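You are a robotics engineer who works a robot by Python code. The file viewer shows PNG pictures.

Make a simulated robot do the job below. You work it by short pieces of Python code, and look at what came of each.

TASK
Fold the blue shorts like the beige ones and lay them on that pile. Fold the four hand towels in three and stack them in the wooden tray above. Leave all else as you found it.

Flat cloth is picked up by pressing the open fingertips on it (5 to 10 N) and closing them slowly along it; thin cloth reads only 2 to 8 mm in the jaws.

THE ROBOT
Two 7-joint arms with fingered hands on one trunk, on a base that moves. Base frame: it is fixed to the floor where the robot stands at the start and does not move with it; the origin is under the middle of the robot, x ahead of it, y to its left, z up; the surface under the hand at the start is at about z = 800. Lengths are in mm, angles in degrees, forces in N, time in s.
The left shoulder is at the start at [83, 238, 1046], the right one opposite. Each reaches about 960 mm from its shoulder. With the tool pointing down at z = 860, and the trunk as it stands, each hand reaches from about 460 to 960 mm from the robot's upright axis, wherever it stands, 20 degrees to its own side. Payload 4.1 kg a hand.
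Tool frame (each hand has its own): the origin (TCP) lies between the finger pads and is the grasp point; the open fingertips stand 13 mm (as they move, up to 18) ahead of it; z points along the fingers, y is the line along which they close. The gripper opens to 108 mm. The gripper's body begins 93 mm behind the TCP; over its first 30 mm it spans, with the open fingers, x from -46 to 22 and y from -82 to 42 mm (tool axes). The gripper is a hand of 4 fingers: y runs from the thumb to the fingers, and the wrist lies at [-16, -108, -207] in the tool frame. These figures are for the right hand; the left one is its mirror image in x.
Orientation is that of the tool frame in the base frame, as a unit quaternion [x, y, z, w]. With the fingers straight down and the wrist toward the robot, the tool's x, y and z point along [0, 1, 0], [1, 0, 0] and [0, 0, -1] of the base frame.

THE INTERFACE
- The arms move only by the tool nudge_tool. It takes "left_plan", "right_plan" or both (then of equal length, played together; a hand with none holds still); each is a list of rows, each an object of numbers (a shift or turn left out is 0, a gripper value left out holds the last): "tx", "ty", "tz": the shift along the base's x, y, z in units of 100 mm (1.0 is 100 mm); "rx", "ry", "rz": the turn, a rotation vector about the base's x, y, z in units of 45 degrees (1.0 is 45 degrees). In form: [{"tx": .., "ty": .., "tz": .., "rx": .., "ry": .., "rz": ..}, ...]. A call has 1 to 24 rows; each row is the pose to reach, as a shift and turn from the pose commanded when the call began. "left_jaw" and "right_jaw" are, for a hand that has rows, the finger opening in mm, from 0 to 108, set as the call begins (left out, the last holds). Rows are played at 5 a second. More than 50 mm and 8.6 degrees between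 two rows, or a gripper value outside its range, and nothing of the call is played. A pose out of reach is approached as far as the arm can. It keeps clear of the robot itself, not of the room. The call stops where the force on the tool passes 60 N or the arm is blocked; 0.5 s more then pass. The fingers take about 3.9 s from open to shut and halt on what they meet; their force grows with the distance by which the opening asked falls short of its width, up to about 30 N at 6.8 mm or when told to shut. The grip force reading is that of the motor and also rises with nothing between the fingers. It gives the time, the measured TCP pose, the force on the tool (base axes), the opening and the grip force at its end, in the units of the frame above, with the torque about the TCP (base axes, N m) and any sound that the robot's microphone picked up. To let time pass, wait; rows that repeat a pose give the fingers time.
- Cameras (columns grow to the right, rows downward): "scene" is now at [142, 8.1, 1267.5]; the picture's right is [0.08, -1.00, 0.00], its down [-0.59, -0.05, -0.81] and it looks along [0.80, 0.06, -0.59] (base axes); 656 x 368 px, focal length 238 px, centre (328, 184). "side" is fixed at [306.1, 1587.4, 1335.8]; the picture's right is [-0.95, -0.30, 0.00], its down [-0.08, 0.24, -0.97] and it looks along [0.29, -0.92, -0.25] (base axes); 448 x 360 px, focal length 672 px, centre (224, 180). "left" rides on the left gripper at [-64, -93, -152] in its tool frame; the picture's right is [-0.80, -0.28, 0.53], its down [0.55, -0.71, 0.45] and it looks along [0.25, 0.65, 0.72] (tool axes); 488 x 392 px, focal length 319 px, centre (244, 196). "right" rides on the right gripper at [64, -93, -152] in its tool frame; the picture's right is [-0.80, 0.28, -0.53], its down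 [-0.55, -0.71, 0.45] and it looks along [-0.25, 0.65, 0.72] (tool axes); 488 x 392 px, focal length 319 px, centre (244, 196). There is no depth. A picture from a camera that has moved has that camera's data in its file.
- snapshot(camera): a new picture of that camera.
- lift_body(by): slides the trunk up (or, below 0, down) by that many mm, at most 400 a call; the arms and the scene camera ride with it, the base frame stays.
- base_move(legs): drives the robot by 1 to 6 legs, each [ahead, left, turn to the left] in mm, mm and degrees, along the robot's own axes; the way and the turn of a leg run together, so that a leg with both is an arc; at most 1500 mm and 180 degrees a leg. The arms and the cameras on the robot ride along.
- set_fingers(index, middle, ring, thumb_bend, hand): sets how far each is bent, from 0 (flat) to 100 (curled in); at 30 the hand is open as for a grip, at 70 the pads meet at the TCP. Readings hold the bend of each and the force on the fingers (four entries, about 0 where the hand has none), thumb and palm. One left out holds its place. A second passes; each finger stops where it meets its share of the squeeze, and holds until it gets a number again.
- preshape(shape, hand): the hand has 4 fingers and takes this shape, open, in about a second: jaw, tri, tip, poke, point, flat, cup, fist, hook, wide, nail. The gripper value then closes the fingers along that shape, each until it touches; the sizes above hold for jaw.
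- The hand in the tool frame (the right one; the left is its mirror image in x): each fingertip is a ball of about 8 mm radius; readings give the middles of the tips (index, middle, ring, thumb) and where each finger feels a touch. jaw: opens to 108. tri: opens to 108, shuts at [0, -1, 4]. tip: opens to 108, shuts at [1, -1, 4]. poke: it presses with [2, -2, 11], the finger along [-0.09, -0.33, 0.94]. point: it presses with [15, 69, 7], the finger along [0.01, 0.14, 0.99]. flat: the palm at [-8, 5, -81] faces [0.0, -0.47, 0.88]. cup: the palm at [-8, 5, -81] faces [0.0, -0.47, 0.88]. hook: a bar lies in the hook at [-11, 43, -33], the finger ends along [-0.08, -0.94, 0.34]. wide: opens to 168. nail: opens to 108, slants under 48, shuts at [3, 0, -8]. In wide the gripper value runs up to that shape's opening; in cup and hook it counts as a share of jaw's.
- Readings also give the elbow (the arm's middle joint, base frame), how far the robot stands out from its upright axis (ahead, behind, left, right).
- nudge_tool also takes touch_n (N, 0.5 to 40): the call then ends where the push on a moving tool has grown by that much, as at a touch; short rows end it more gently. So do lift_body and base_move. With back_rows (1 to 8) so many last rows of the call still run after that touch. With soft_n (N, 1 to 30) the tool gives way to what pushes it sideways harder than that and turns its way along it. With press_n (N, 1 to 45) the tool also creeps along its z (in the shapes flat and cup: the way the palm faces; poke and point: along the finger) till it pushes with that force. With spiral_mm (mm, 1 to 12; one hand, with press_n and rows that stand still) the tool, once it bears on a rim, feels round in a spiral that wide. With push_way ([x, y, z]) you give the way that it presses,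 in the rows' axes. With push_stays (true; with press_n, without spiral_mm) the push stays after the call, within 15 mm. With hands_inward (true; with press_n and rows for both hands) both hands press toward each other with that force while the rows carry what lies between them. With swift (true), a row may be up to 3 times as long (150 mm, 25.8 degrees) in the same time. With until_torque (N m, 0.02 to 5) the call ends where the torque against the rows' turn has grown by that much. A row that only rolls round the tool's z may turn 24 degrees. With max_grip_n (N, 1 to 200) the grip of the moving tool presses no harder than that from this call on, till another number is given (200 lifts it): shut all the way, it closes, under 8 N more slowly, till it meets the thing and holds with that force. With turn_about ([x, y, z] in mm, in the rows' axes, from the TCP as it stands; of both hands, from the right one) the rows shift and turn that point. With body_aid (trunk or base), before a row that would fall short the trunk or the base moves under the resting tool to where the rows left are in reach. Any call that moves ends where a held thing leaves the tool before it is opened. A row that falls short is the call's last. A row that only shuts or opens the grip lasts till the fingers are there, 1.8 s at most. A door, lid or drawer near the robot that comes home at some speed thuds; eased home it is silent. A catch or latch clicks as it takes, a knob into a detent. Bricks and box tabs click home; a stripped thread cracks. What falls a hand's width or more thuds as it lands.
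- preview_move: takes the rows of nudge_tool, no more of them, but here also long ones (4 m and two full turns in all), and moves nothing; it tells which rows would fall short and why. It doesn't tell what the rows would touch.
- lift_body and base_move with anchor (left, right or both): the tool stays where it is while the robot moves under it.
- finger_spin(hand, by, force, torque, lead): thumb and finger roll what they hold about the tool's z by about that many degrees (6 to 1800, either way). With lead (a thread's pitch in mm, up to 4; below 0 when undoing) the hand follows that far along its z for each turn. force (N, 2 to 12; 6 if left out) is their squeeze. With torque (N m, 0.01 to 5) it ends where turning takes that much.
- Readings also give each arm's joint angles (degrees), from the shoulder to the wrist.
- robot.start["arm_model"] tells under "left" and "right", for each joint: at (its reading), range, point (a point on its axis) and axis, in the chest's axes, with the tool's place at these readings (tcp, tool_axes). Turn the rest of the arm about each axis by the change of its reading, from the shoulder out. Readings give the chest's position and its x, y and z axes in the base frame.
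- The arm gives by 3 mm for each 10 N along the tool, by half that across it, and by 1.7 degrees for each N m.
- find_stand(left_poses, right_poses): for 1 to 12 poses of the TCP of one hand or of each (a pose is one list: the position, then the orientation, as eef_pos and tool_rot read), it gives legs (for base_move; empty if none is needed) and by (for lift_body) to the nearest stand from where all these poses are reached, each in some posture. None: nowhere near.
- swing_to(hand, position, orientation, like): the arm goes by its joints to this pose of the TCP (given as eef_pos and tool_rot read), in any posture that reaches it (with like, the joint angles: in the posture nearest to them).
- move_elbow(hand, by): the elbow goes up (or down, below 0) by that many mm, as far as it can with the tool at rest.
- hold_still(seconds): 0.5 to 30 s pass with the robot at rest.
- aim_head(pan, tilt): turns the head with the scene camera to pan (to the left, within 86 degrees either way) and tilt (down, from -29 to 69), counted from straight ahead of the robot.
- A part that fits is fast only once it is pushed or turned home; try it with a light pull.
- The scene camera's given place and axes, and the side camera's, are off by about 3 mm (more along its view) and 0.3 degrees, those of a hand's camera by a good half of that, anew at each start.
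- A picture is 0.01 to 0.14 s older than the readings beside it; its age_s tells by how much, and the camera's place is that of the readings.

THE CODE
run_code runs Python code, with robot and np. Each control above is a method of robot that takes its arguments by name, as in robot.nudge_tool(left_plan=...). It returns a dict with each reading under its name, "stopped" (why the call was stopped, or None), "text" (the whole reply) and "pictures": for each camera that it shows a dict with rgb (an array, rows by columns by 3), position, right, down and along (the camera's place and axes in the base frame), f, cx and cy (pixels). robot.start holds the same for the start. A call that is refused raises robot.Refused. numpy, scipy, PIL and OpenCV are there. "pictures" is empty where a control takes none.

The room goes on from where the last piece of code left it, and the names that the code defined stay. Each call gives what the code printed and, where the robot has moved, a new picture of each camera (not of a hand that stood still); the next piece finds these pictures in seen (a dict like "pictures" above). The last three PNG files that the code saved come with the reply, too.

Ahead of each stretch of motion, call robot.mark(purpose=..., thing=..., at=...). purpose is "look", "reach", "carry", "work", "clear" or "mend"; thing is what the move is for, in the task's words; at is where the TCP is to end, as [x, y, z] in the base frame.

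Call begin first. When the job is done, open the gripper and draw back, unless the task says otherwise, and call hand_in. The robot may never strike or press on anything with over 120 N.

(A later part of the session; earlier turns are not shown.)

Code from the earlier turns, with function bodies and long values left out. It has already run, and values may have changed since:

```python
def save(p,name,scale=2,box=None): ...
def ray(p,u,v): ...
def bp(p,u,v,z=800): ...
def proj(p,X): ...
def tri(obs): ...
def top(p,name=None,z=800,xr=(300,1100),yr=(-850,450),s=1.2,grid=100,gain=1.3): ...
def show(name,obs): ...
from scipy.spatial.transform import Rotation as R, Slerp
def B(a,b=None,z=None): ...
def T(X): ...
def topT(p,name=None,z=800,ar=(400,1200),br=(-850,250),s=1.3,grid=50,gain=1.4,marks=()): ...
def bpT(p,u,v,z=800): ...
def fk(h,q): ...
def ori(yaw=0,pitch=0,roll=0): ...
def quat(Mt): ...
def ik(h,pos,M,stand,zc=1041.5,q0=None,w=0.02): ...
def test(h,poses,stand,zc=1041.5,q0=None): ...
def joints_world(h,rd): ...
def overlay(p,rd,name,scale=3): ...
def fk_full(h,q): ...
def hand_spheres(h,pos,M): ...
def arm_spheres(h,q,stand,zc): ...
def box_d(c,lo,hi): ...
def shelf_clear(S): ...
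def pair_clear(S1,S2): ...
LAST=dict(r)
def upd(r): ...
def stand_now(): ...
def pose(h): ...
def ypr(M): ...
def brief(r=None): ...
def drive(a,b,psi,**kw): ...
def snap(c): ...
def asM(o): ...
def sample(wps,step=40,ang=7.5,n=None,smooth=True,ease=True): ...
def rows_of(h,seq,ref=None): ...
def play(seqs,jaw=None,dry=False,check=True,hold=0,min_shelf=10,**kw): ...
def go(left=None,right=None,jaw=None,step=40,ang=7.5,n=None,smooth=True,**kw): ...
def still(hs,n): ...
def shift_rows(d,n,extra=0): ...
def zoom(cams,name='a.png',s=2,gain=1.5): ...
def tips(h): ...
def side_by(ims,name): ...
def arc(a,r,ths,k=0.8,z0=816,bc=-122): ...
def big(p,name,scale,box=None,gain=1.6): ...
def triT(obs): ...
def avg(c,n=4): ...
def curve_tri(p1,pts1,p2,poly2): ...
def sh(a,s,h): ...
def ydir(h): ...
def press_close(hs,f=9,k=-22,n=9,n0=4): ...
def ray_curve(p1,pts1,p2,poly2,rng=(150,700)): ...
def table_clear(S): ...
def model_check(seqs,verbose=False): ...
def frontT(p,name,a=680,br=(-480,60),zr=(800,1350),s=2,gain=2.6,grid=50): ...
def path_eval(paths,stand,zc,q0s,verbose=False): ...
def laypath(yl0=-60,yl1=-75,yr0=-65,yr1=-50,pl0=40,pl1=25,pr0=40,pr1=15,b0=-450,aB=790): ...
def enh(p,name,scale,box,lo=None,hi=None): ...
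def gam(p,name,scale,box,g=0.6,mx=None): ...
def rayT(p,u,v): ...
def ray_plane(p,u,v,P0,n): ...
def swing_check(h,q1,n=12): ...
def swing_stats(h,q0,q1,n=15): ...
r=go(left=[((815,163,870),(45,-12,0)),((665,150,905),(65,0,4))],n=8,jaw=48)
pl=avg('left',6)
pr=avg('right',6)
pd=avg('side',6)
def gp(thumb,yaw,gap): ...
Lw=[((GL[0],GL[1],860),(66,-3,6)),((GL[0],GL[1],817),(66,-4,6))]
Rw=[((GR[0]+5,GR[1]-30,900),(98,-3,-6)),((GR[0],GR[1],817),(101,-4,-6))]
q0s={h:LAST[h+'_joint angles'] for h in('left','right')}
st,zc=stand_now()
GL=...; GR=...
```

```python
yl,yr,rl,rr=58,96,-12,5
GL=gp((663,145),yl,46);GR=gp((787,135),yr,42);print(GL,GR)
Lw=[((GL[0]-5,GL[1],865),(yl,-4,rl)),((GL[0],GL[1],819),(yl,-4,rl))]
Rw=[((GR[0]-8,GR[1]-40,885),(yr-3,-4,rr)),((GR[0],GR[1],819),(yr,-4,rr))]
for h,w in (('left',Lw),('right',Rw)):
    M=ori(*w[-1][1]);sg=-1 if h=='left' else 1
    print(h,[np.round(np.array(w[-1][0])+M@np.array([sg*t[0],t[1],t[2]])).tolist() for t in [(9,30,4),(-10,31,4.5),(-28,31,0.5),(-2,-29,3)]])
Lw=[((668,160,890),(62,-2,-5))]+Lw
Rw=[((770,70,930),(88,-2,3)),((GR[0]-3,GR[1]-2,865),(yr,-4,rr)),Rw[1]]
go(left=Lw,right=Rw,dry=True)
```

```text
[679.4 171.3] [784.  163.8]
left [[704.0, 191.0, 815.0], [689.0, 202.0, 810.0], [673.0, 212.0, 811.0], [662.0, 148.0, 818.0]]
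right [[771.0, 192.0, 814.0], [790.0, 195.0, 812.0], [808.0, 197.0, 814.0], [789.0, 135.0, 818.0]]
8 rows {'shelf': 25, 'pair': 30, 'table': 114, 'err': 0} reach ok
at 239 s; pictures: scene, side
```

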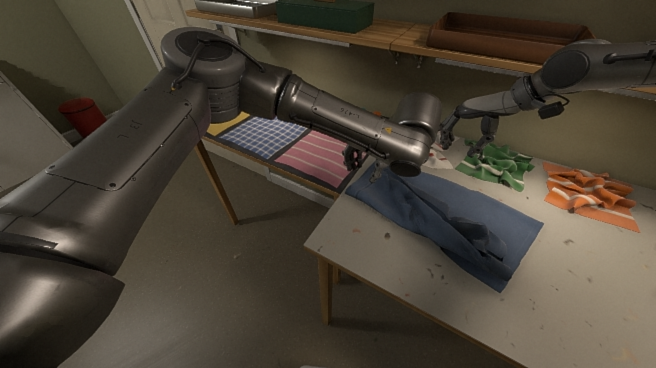

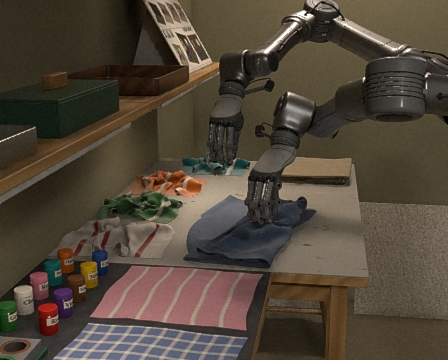

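```python
robot.mark(purpose='reach',thing='blue shorts, folded waistband at both ends',at=B(784,164,815).tolist())
Lw[-1]=((GL[0],GL[1]+1.5,820),(yl,-4,rl));Rw[-1]=((GR[0],GR[1],819),(yr,-4,rr))
r=go(left=Lw,right=Rw,jaw={'left':46,'right':42},n=10);brief(r);print(np.round(tips('left')),np.round(tips('right')))
pl=avg('left',4);pr=avg('right',4);pd=avg('side',4)
side_by([gam(pl,None,3.5,(170,150,400,392)),gam(pr,None,3.5,(90,150,320,392))],'h.png')
gam(pd,'d.png',4,(130,60,330,290));
```

```text
10 rows {'shelf': 27, 'pair': 22, 'table': 115, 'err': 0} reach ok
stopped: None | t 242.6 {}
left [680.4 173.  820.5] ypr [ 58.3  -3.9 -11.8] F [ 0.8 -0.   0.5] gap 46.4 grip 0.1 ff [0.1, 0.0, 0.0, 0.0, 0.1, 0.0] q [ 86.  29. -96. 107.  50. -83. 142.]
right [783.8 164.2 818.9] ypr [95.8 -3.9  5.1] F [0.  1.3 1.3] gap 40.5 grip 0.0 ff [0.0, 0.0, 0.0, 0.0, 0.1, 0.1] q [ 89.  41. -97.  74. 127. -42. -35.]
stand [ 84.2 -63.8  25.3] 1122.0
[[705. 193. 816.]
 [689. 203. 812.]
 [674. 213. 813.]
 [662. 148. 819.]] [[772. 190. 812.]
 [790. 193. 812.]
 [808. 196. 814.]
 [788. 136. 818.]]
at 243 s; pictures: scene, right, left, side, h.png, d.png
```

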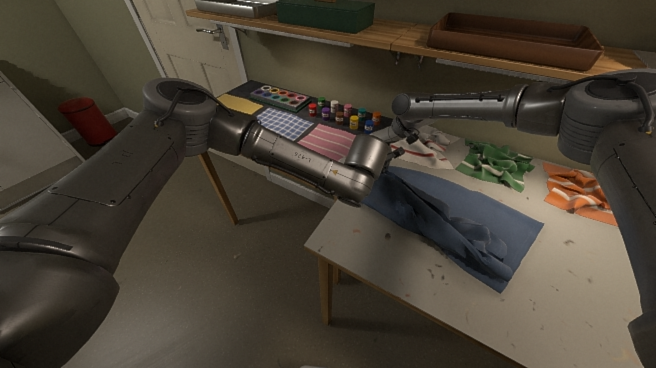

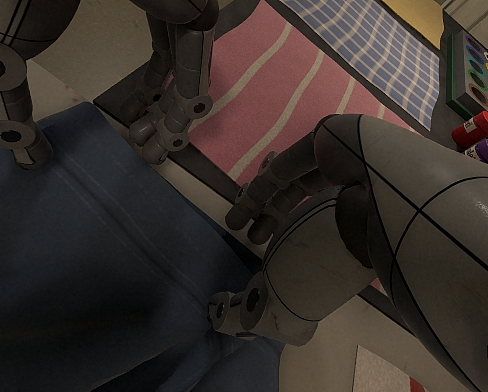

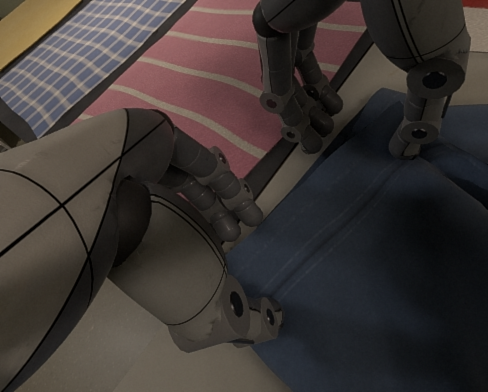

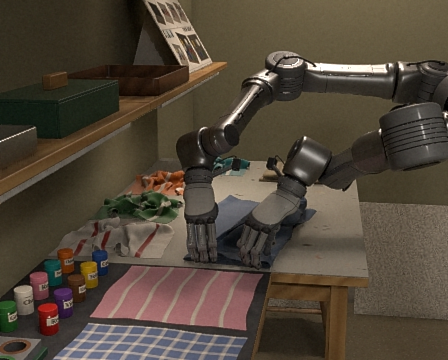

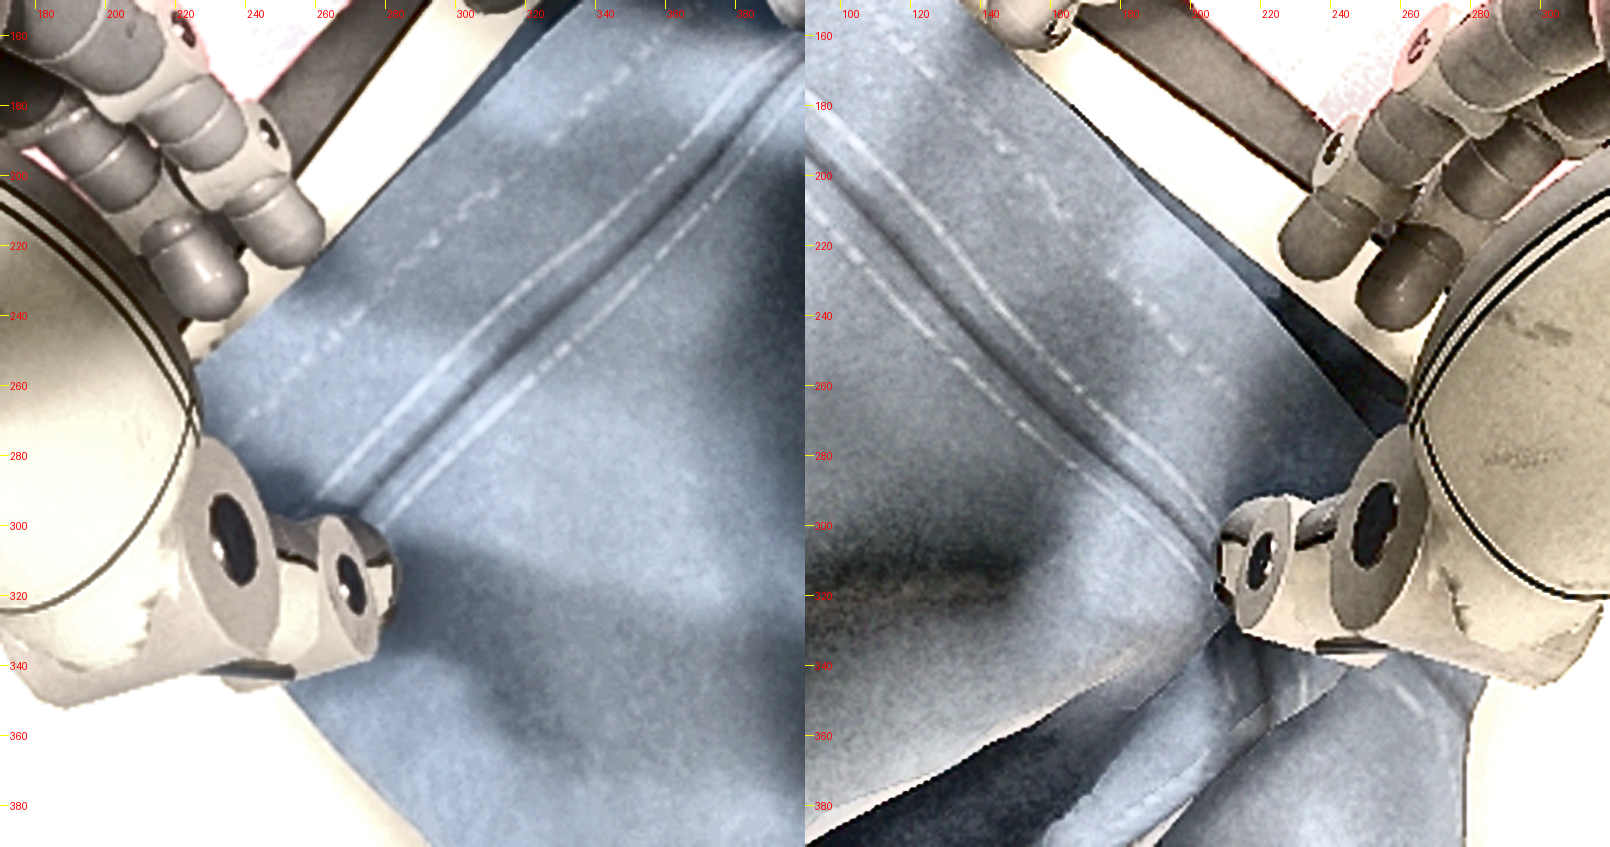

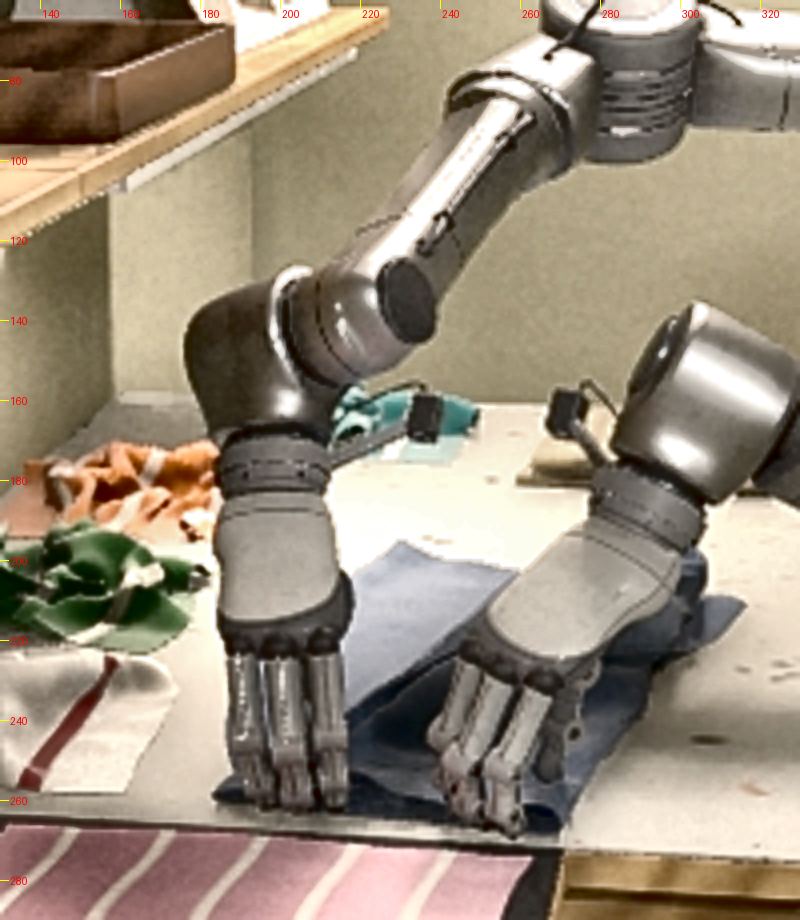

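```python
r=press_close(['left','right'],f=7,k={'left':-19,'right':-18},n=9,n0=5)
pl=avg('left',4);pr=avg('right',4);pd=avg('side',4)
side_by([gam(pl,None,3,(170,100,450,392)),gam(pr,None,3,(20,100,320,392))],'h.png')
gam(pd,'d.png',9,(180,215,310,280));
```

```text
stopped: None | t 244.1 {}
left [680.8 172.7 816.7] ypr [ 58.4  -3.9 -11.7] F [1.5 0.6 7.8] gap 44.1 grip 0.0 ff [0.1, 3.3, 0.3, 0.1, 0.0, 0.0] q [ 86.  28. -96. 106.  50. -83. 142.]
right [783.3 164.3 815.6] ypr [95.8 -3.9  5. ] F [-0.6  1.3  5.8] gap 40.9 grip 0.0 ff [0.0, 1.4, 0.0, 0.0, 0.1, 0.0] q [ 89.  40. -97.  74. 127. -42. -36.]
stand [ 84.2 -63.8  25.3] 1122.1
stopped: None | t 246.8 {}
left [672.4 156.5 817.6] ypr [ 58.3  -3.8 -12.1] F [4.2 0.8 7.6] gap 0.0 grip 30.4 ff [0.1, 0.0, 0.0, 0.1, 0.0, 0.0] q [ 86.  27. -96. 108.  50. -85. 144.]
right [783.6 147.4 816.2] ypr [95.8 -3.9  5.1] F [-4.2  5.   7. ] gap 0.0 grip 30.2 ff [0.0, 0.1, 0.0, 0.1, 0.0, 0.1] q [ 88.  43. -97.  77. 126. -42. -36.]
stand [ 84.2 -63.8  25.3] 1122.1
[[[-8.7, 4.0, 5.5], [10.1, 11.2, 2.0], [27.3, 3.3, 1.3], [-1.3, -9.7, 3.0]], [[10.1, 3.3, 5.5], [-6.3, 6.1, 4.9], [-28.1, 0.5, 0.8], [0.0, -12.2, 3.4]]]
at 247 s; pictures: scene, right, left, side, h.png, d.png
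```

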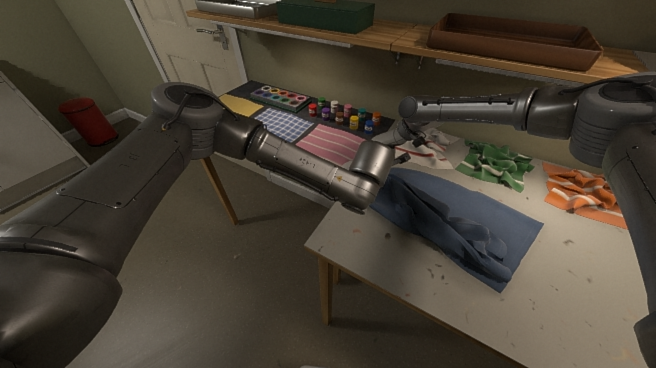

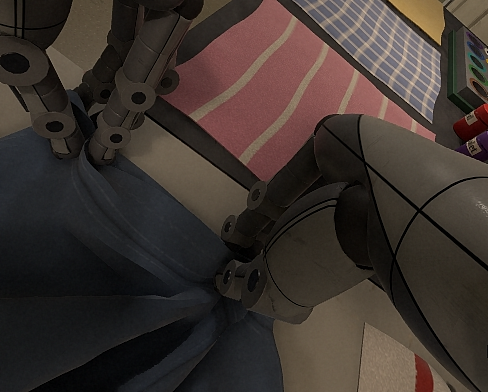

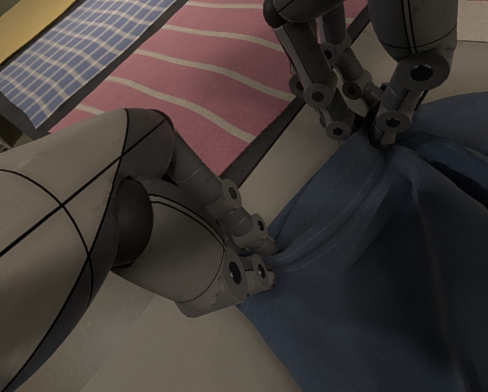

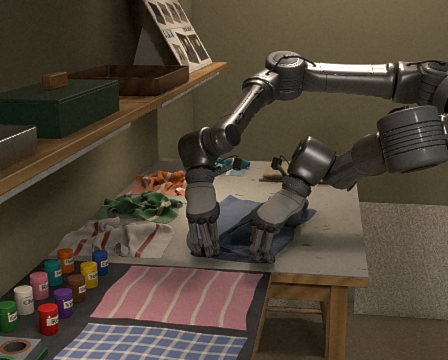

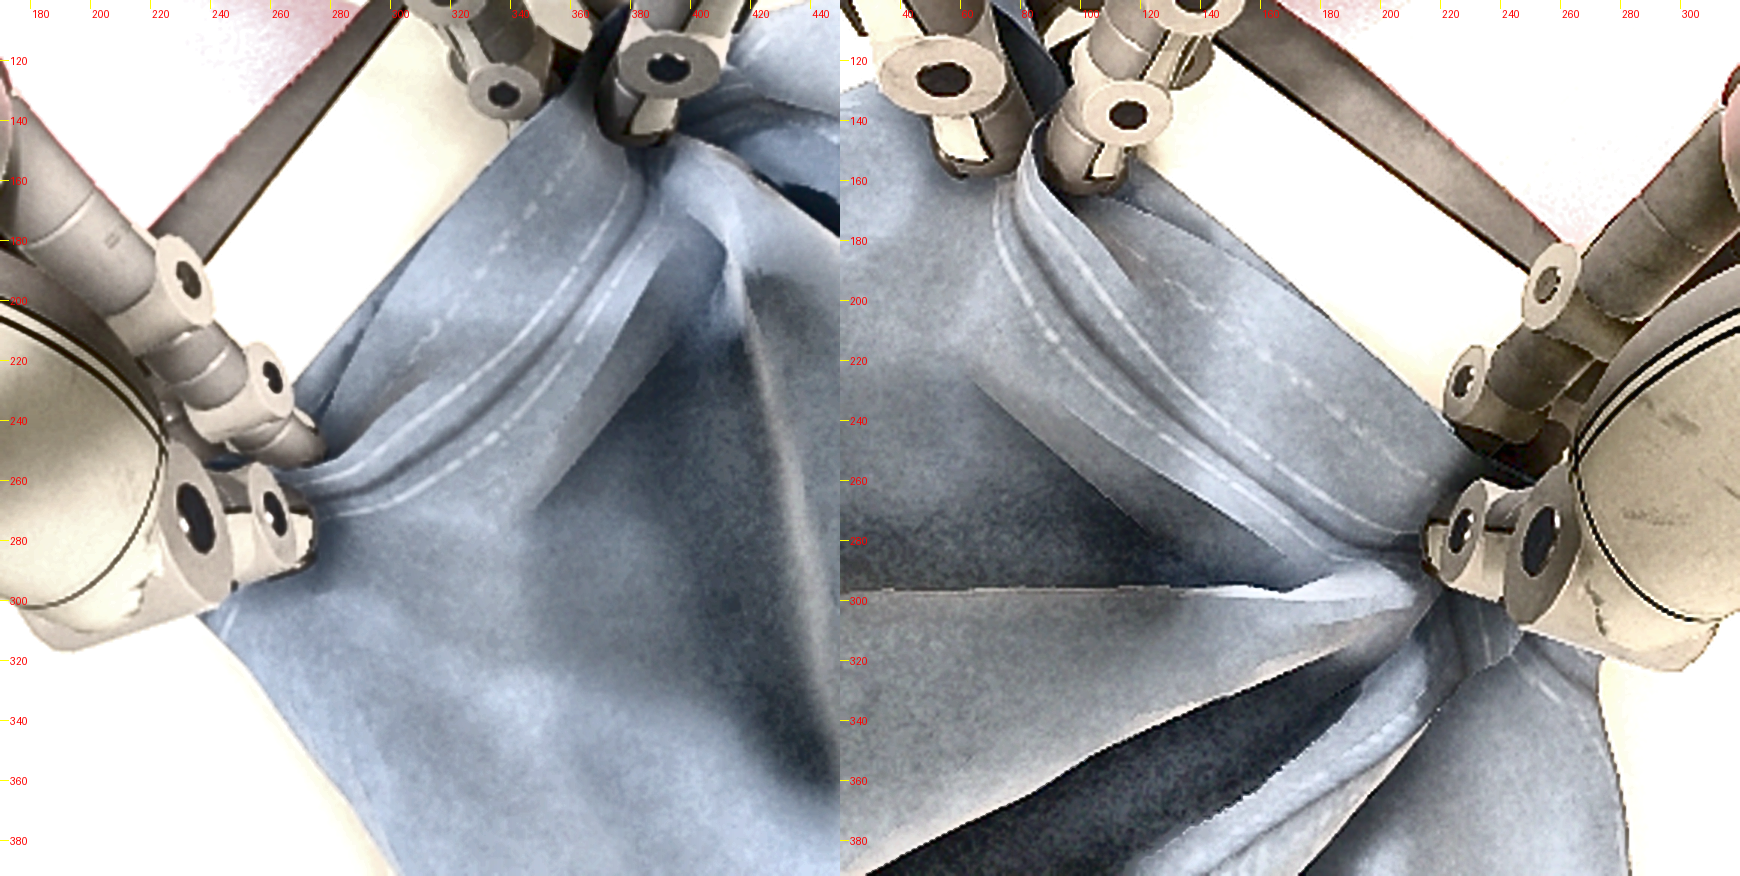

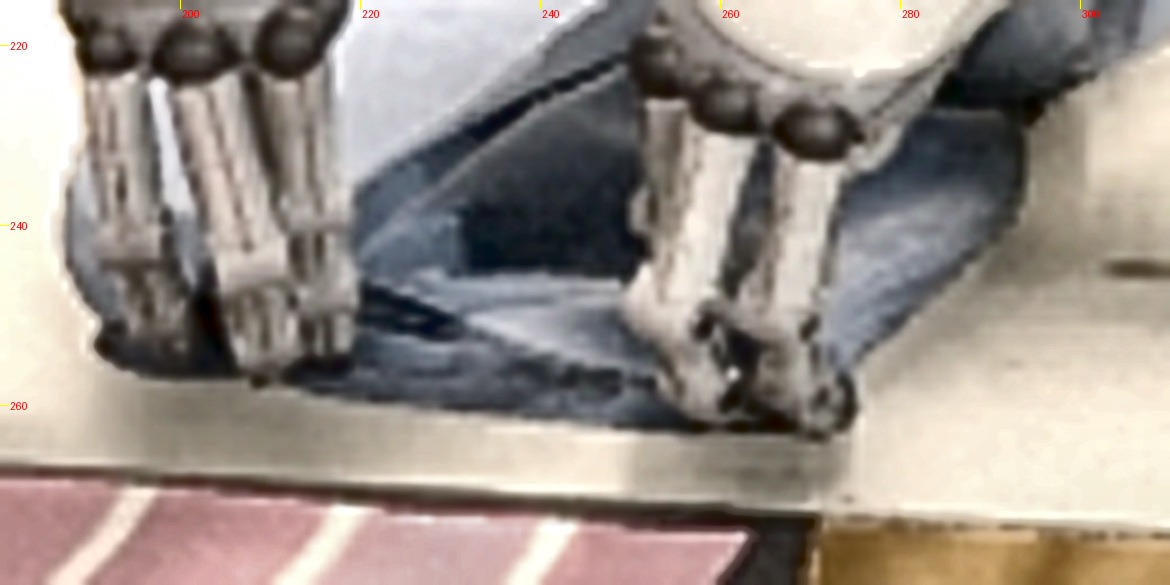

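```python
def Rz(d): return R.from_euler('z',d,degrees=True).as_matrix()
def Ry(d): return R.from_euler('y',d,degrees=True).as_matrix()
def Rx(d): return R.from_euler('x',d,degrees=True).as_matrix()
def set_bar():
    global BAR
    pL,ML=pose('left');pR,MR=pose('right');C=(pL+pR)/2;d=pL-pR;phi=np.degrees(np.arctan2(d[1],d[0]))-90
    phi=(phi+180)%360-180;F=Rz(phi)
    BAR={'left':(F.T@(pL-C),F.T@ML),'right':(F.T@(pR-C),F.T@MR)};return np.round(C,1),round(phi,1)
def bar(C,phi,pitch=0,tilt=0,k=1):
    """tilt>0: left hand higher"""
    F=Rz(phi)@Rx(tilt)@Ry(-pitch)
    return {h:(np.array(C,float)+F@BAR[h][0]*k,F@BAR[h][1]) for h in BAR}
def barway(ws):
    P=[bar(*w) for w in ws];return dict(left=[p['left'] for p in P],right=[p['right'] for p in P])
print(set_bar())
W=[((712,130,862),82,3,0),((660,20,1000),65,15,3),((625,-80,1160),45,28,7),((640,-110,1300),25,38,11)]
go(**barway(W),dry=True)
st,zc=stand_now();q0s={h:LAST[h+'_joint angles'] for h in('left','right')}
print(path_eval(barway(W),st,zc,q0s,True))
```

```text
(array([728. , 151.9, 816.9]), np.float64(85.3))
15 rows {'shelf': 50, 'pair': 36, 'table': 169, 'err': 6} reach ok
left [657. 138. 863.]  0 [ 90.  27. -94. 112.  52. -88. 142.] elbow [ 396.  377. 1154.] bd 384
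right [767. 122. 861.]  0 [ 92.  50. -99.  87. 126. -37. -30.] elbow [ 642. -250. 1205.] bd 565
left [ 609.   43. 1004.]  0 [107.  22. -86. 120.  64. -98. 132.] elbow [ 409.  310. 1262.] bd 301
right [711.  -3. 996.]  0 [ 108.   83. -110.  124.  108.  -20.    1.] elbow [ 555. -439. 1293.] bd 510
left [ 586.  -41. 1167.]  0 [124.  21. -75. 117.  71. -99. 109.] elbow [ 376.  248. 1366.] bd 250
right [ 664. -119. 1153.]  0 [ 147.  116. -129.  141.   89.  -34.   31.] elbow [ 410. -580. 1233.] bd 440
left [ 617.  -61. 1311.]  0 [130.  26. -69. 106.  68. -85.  76.] elbow [ 340.  259. 1409.] bd 267
right [ 663. -159. 1289.]  4 [ 167.  120. -127.  141.   76.  -56.   58.] elbow [ 412. -582. 1213.] bd 402
{'err': 4, 'jm': 3, 'body': 250, 'shelf': 48, 'pair': 39, 'table': 157}
at 247 s; pictures: scene, side
```

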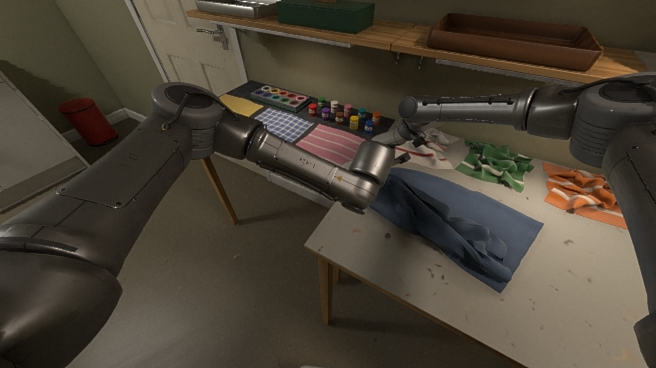

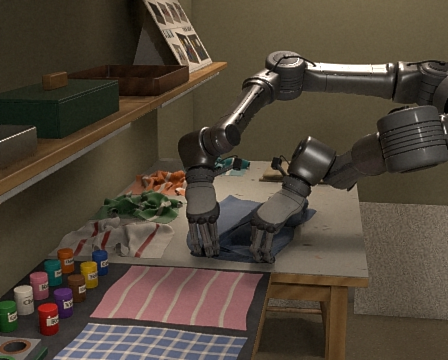

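```python
W=[((715,135,862),82,3,0),((690,70,1000),66,14,3),((700,40,1160),46,26,7),((720,50,1300),25,36,11)]
go(**barway(W),dry=True)
print(path_eval(barway(W),st,zc,q0s,True))
```

```text
14 rows {'shelf': 46, 'pair': 35, 'table': 171, 'err': 0} reach ok
left [660. 143. 863.]  0 [ 90.  27. -95. 111.  52. -88. 141.] elbow [ 395.  380. 1154.] bd 388
right [770. 127. 861.]  0 [ 92.  49. -99.  85. 126. -37. -31.] elbow [ 643. -245. 1203.] bd 566
left [ 639.   92. 1004.]  0 [105.  28. -88. 118.  62. -94. 126.] elbow [ 394.  347. 1258.] bd 342
right [741.  48. 996.]  0 [ 112.   72. -115.  112.  124.  -19.  -10.] elbow [ 581. -370. 1316.] bd 535
left [ 660.   78. 1167.]  0 [117.  33. -81. 113.  65. -87.  96.] elbow [ 355.  338. 1347.] bd 342
right [ 740.    2. 1153.]  0 [ 115.   90. -104.  126.   78.  -25.   48.] elbow [ 517. -476. 1307.] bd 490
left [ 697.   99. 1311.]  0 [121.  40. -75. 101.  68. -71.  60.] elbow [ 317.  360. 1379.] bd 373
right [ 743.    1. 1289.]  0 [122.  90. -96. 128.  57. -47.  82.] elbow [ 507. -472. 1329.] bd 444
{'err': 0, 'jm': 16, 'body': 342, 'shelf': 46, 'pair': 39, 'table': 157}
at 247 s; pictures: scene, side
```

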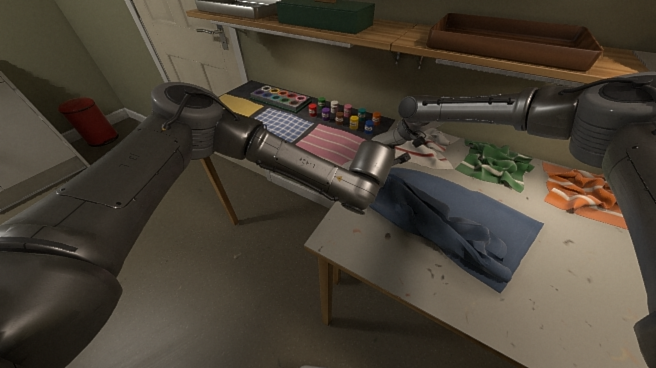

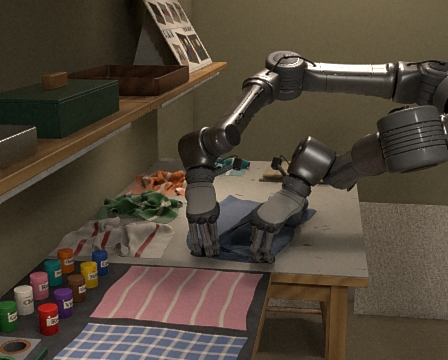

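```python
robot.mark(purpose='carry',thing='blue shorts, lift by the folded waistband',at=B(743,1,1289).tolist())
r=go(**barway(W[:2]),n=9);brief(r);print(r['left_fingertips'],r['right_fingertips'])
pl=avg('left',3);pr=avg('right',3);pd=avg('side',4);ps=avg('scene',4)
side_by([gam(pl,None,2.6,(170,60,488,392)),gam(pr,None,2.6,(0,60,320,392))],'h.png')
side_by([gam(ps,None,4,(330,100,560,310)),gam(pd,None,4,(170,100,360,290))],'s.png')
```

```text
9 rows {'shelf': 47, 'pair': 39, 'table': 150, 'err': 0} reach ok
stopped: None | t 249.1 {}
left [638.3  90.5 998.7] ypr [37.1  6.9 -2.6] F [ 3.2 -2.  -2.3] gap 0.0 grip 30.0 ff [0.1, 0.1, 0.0, 0.0, 0.0, 0.0] q [106.  28. -88. 120.  62. -95. 128.]
right [742.   46.1 992.4] ypr [77.8 10.2  5.4] F [-3.6  2.3  0.4] gap 0.0 grip 29.8 ff [0.0, 0.0, 0.0, 0.0, 0.0, 0.0] q [ 112.   73. -114.  115.  120.  -19.   -6.]
stand [ 84.2 -63.8  25.3] 1121.7
[[-10.9, 4.2, 6.0], [9.2, 9.6, 3.4], [27.7, 1.5, 0.5], [-1.1, -6.4, 2.4]] [[10.1, 3.3, 5.5], [-10.4, 2.9, 5.7], [-28.1, 0.5, 0.8], [0.6, -10.5, 2.2]]
at 249 s; pictures: scene, right, left, side, h.png, s.png
```

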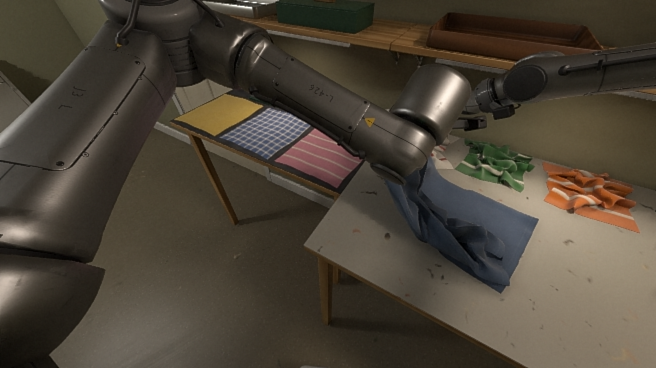

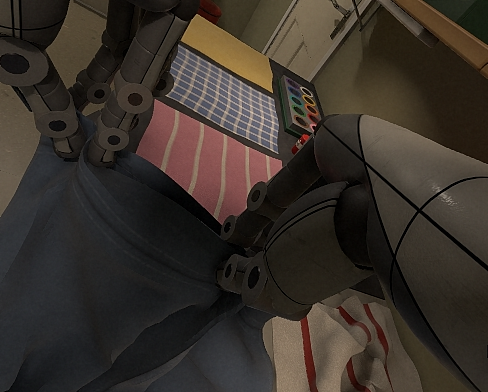

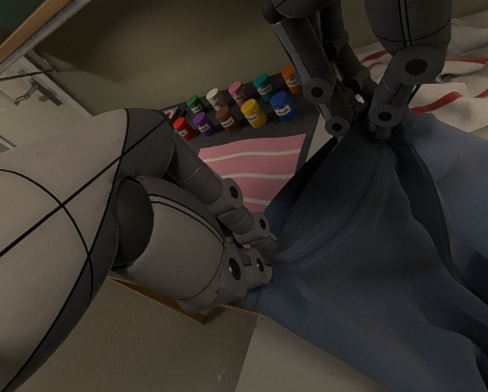

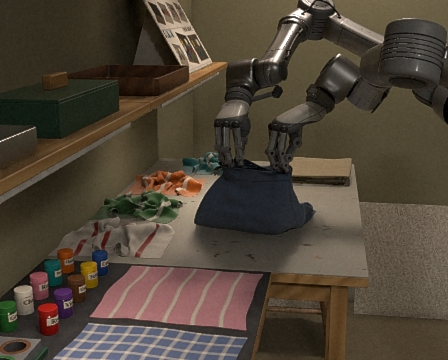

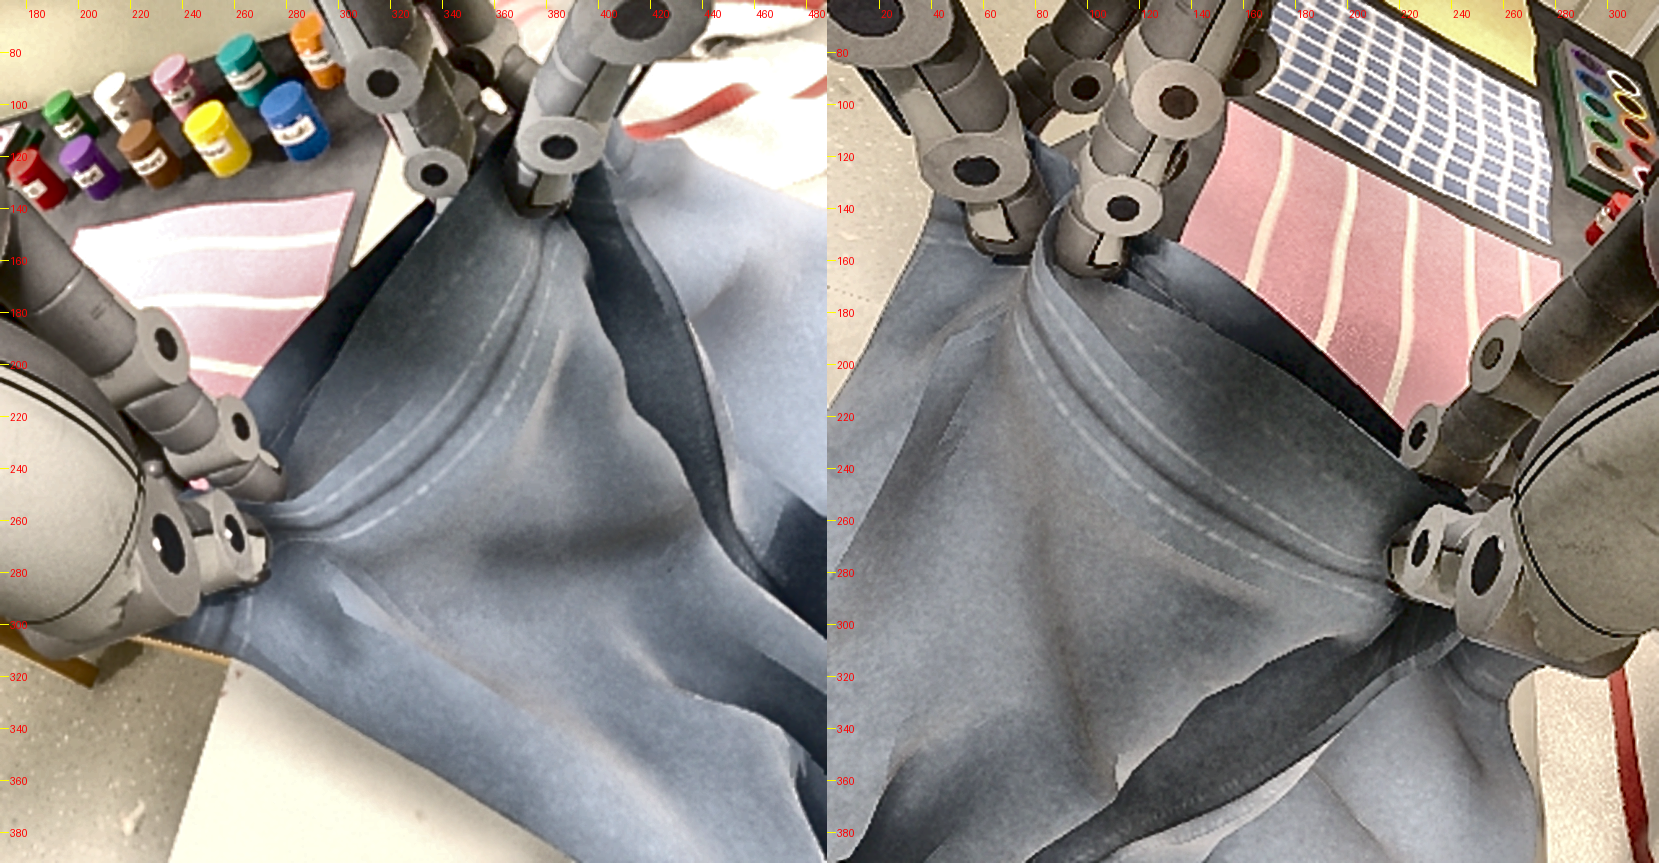

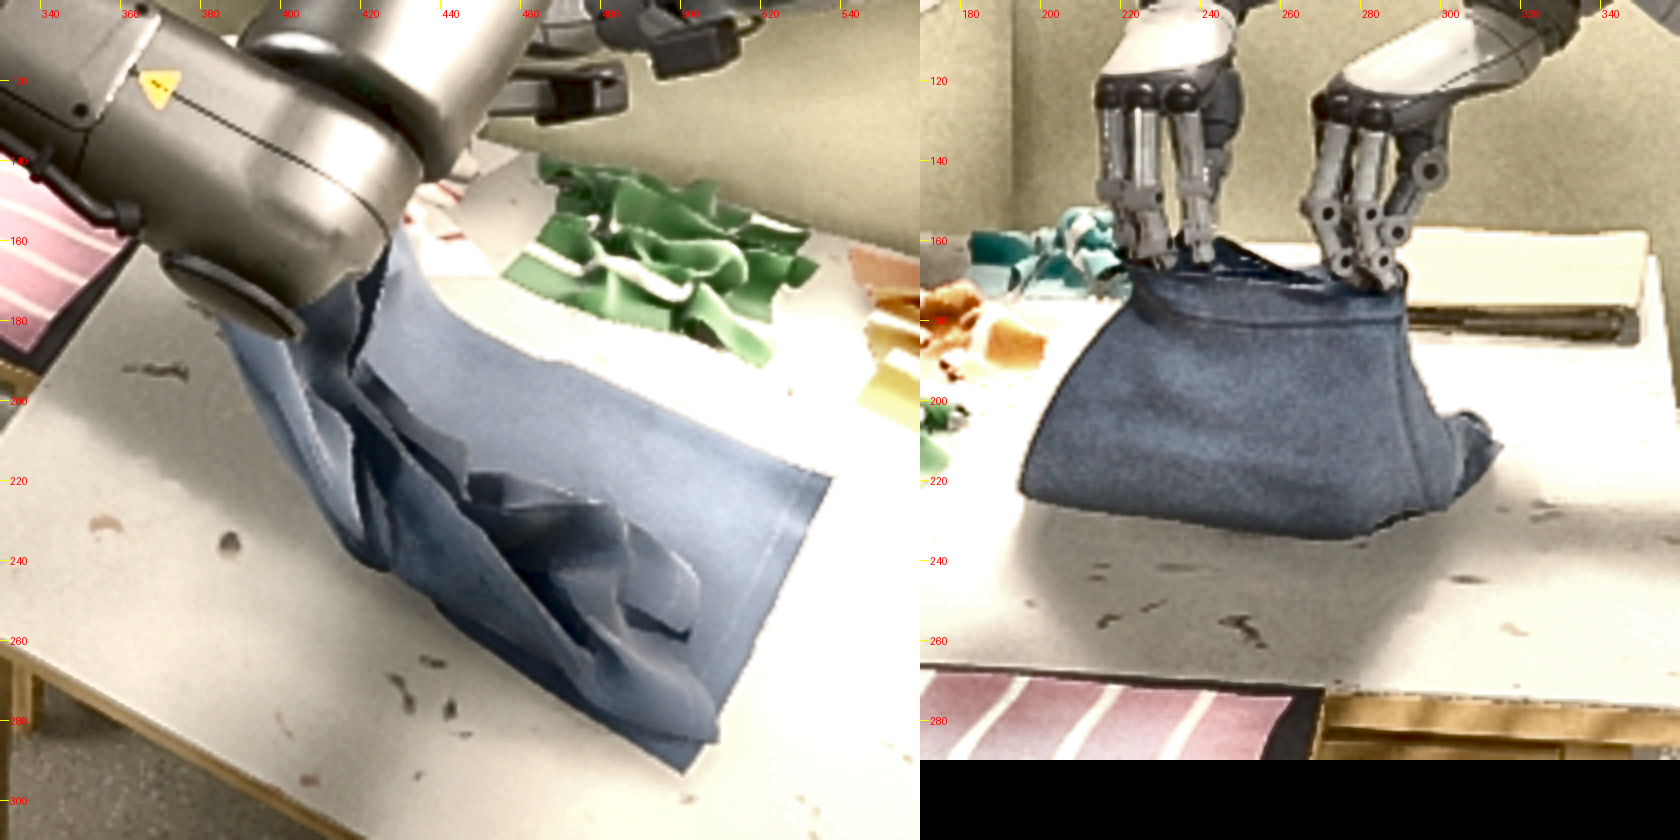

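```python
W2=[w+(0.95,) for w in W[2:]]
r=go(**barway(W2),n=12,hold=2);brief(r);print(r['left_fingertips'],r['right_fingertips'])
r=upd(robot.aim_head(pan=-10,tilt=28))
pl=avg('left',3);pr=avg('right',3);pd=avg('side',4);ps=avg('scene',4)
side_by([gam(ps,None,4,(220,50,440,310)),gam(pd,None,4,(170,0,360,260))],'s.png')
```

```text
14 rows {'shelf': 98, 'pair': 30, 'table': 317, 'err': 0} reach ok
stopped: None | t 253.8 {}
left [ 697.    98.5 1310.6] ypr [-5.1 22.5 15. ] F [ 0.3 -1.7 -0.6] gap 0.0 grip 29.9 ff [0.1, 0.1, 0.0, 0.0, 0.0, 0.0] q [122.  40. -74. 103.  68. -72.  61.]
right [ 742.9    2.9 1290.1] ypr [36.6 33.8  8.9] F [ 0.1  1.7 -0.5] gap 0.0 grip 29.8 ff [0.0, 0.1, 0.0, 0.1, 0.0, 0.0] q [ 136.   90. -111.  129.   56.  -43.   86.]
stand [ 84.2 -63.8  25.3] 1121.4
[[-10.9, 4.2, 6.0], [9.7, 7.8, 4.0], [27.7, 1.5, 0.5], [-1.1, -6.4, 2.4]] [[10.2, 3.4, 5.2], [-10.4, 2.9, 5.7], [-28.1, 0.5, 0.8], [0.4, -9.1, 2.3]]
at 258 s; pictures: scene, right, left, side, s.png
```

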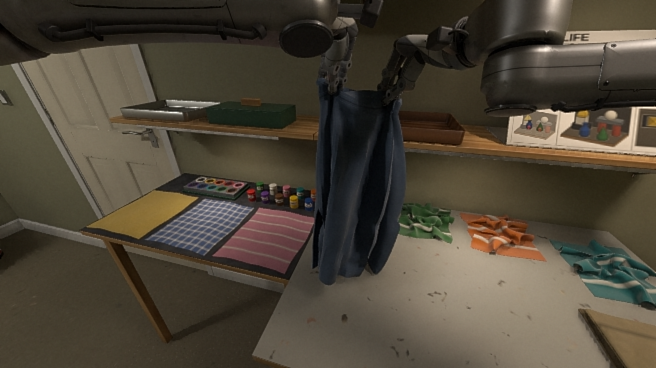

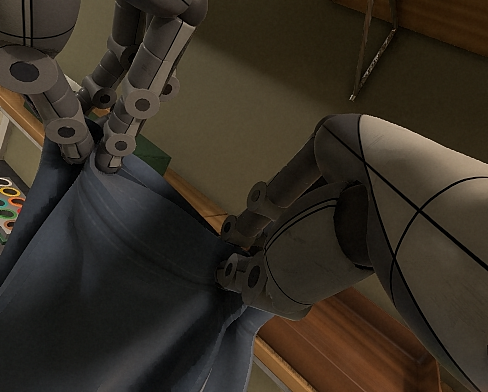

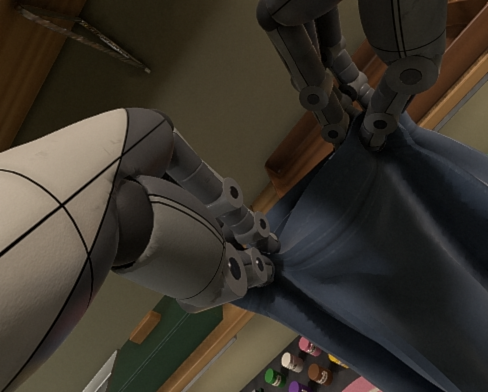

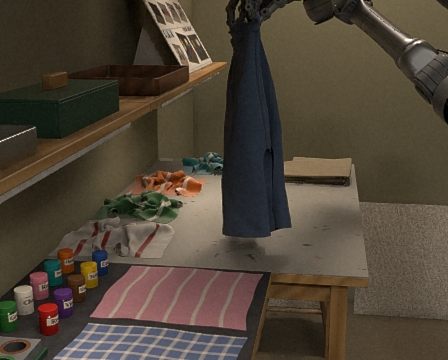

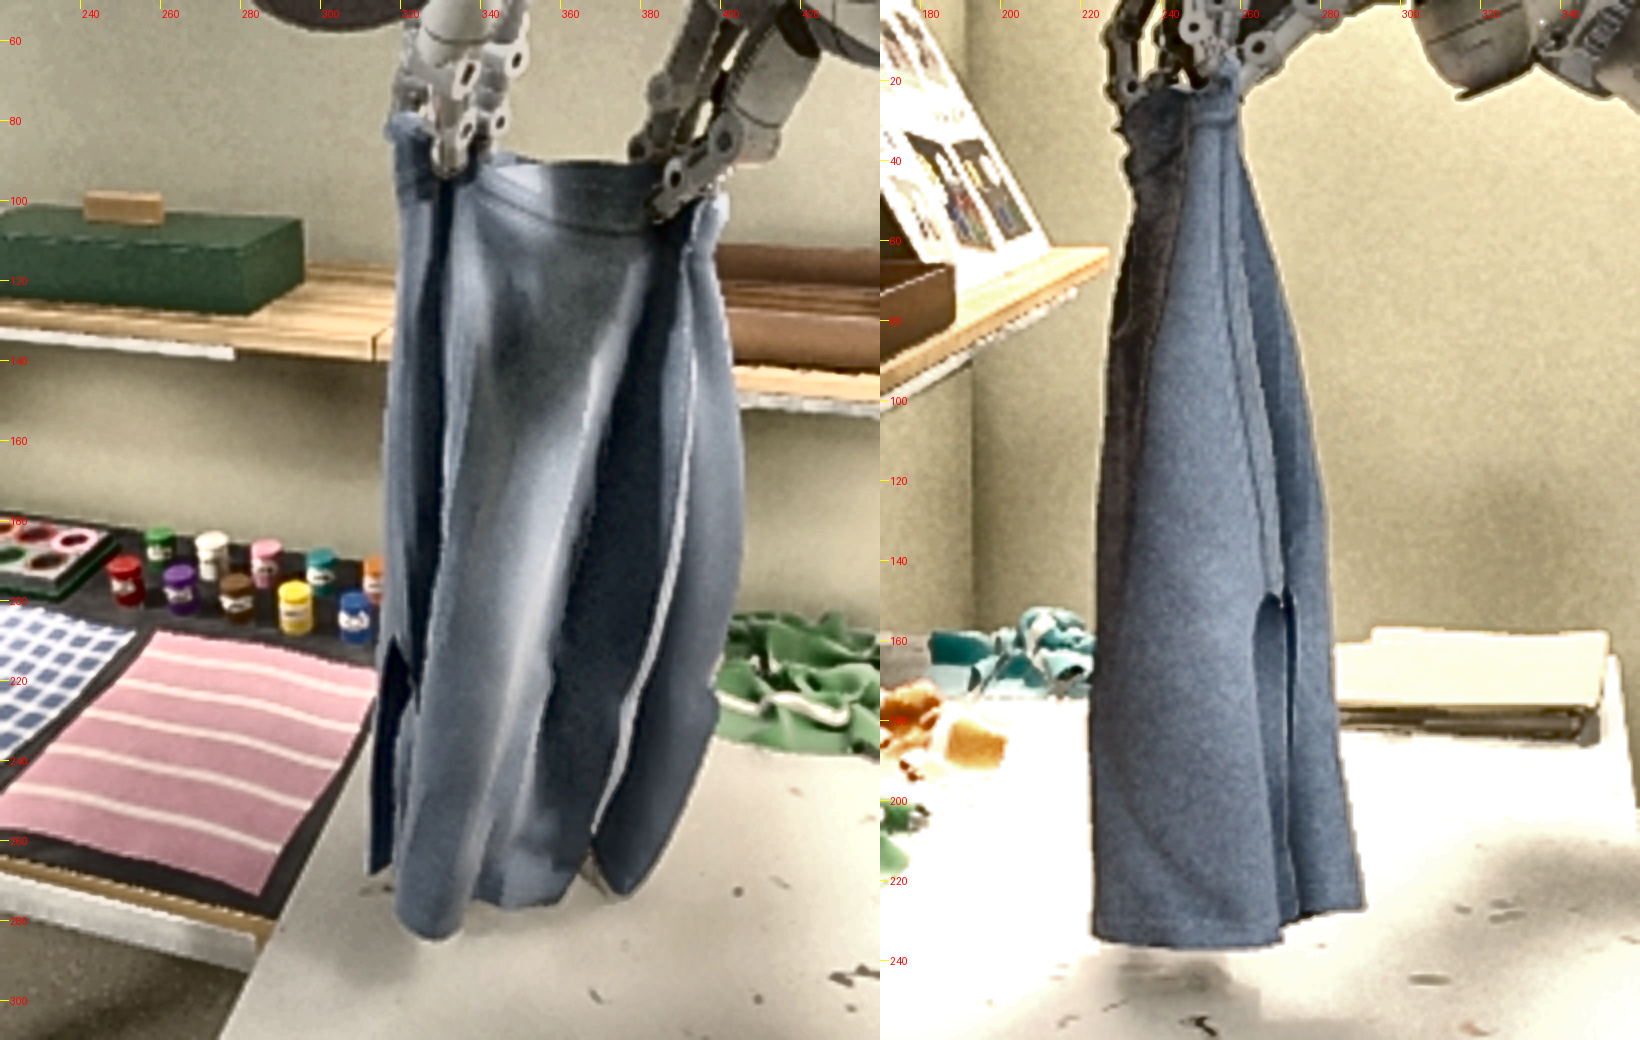

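```python
robot.mark(purpose='clear',thing='blue shorts, waist corners',at=B(720,-200,1300).tolist())
pL,ML=pose('left');pR,MR=pose('right')
r=go(right=[(pR+[0,0,4],MR)],left=[(pL+[0,0,4],ML)],jaw={'right':50},n=5,check=False)
r=go(right=[((745,-60,1335),(40,33,8)),((680,-230,1290),(55,20,0))],left=[((697,98,1330),(0,22,8)),((697,98,1350),(10,20,0))],n=10);brief(r);print(r['left_fingertips'])
pd=avg('side',4);ps=avg('scene',4)
side_by([gam(ps,None,4,(220,50,440,310)),gam(pd,None,4,(170,0,360,260))],'s.png')
```

```text
10 rows {'shelf': 216, 'pair': 74, 'table': 350, 'err': 0} reach ok
stopped: None | t 263.3 {}
left [ 697.3   98.4 1350.6] ypr [10.3 20.1  0. ] F [ 1.6 -2.3 -3.7] gap 0.0 grip 30.4 ff [0.0, 0.0, 0.1, 0.1, 0.1, 0.1] q [125.  38. -71.  95.  74. -80.  75.]
right [ 678.8 -230.  1289.8] ypr [54.8 20.2 -0.4] F [1.6 2.6 0.1] gap 50.8 grip 0.1 ff [0.0, 0.0, 0.0, 0.1, 0.0, 0.0] q [ 149.  117. -102.  121.  117.  -68.   10.]
stand [ 84.2 -63.8  25.3] 1121.6
[[-10.9, 4.2, 6.0], [9.7, 7.8, 4.0], [27.7, 1.5, 0.5], [-1.1, -6.4, 2.4]]
at 267 s; pictures: scene, right, left, side, s.png
```

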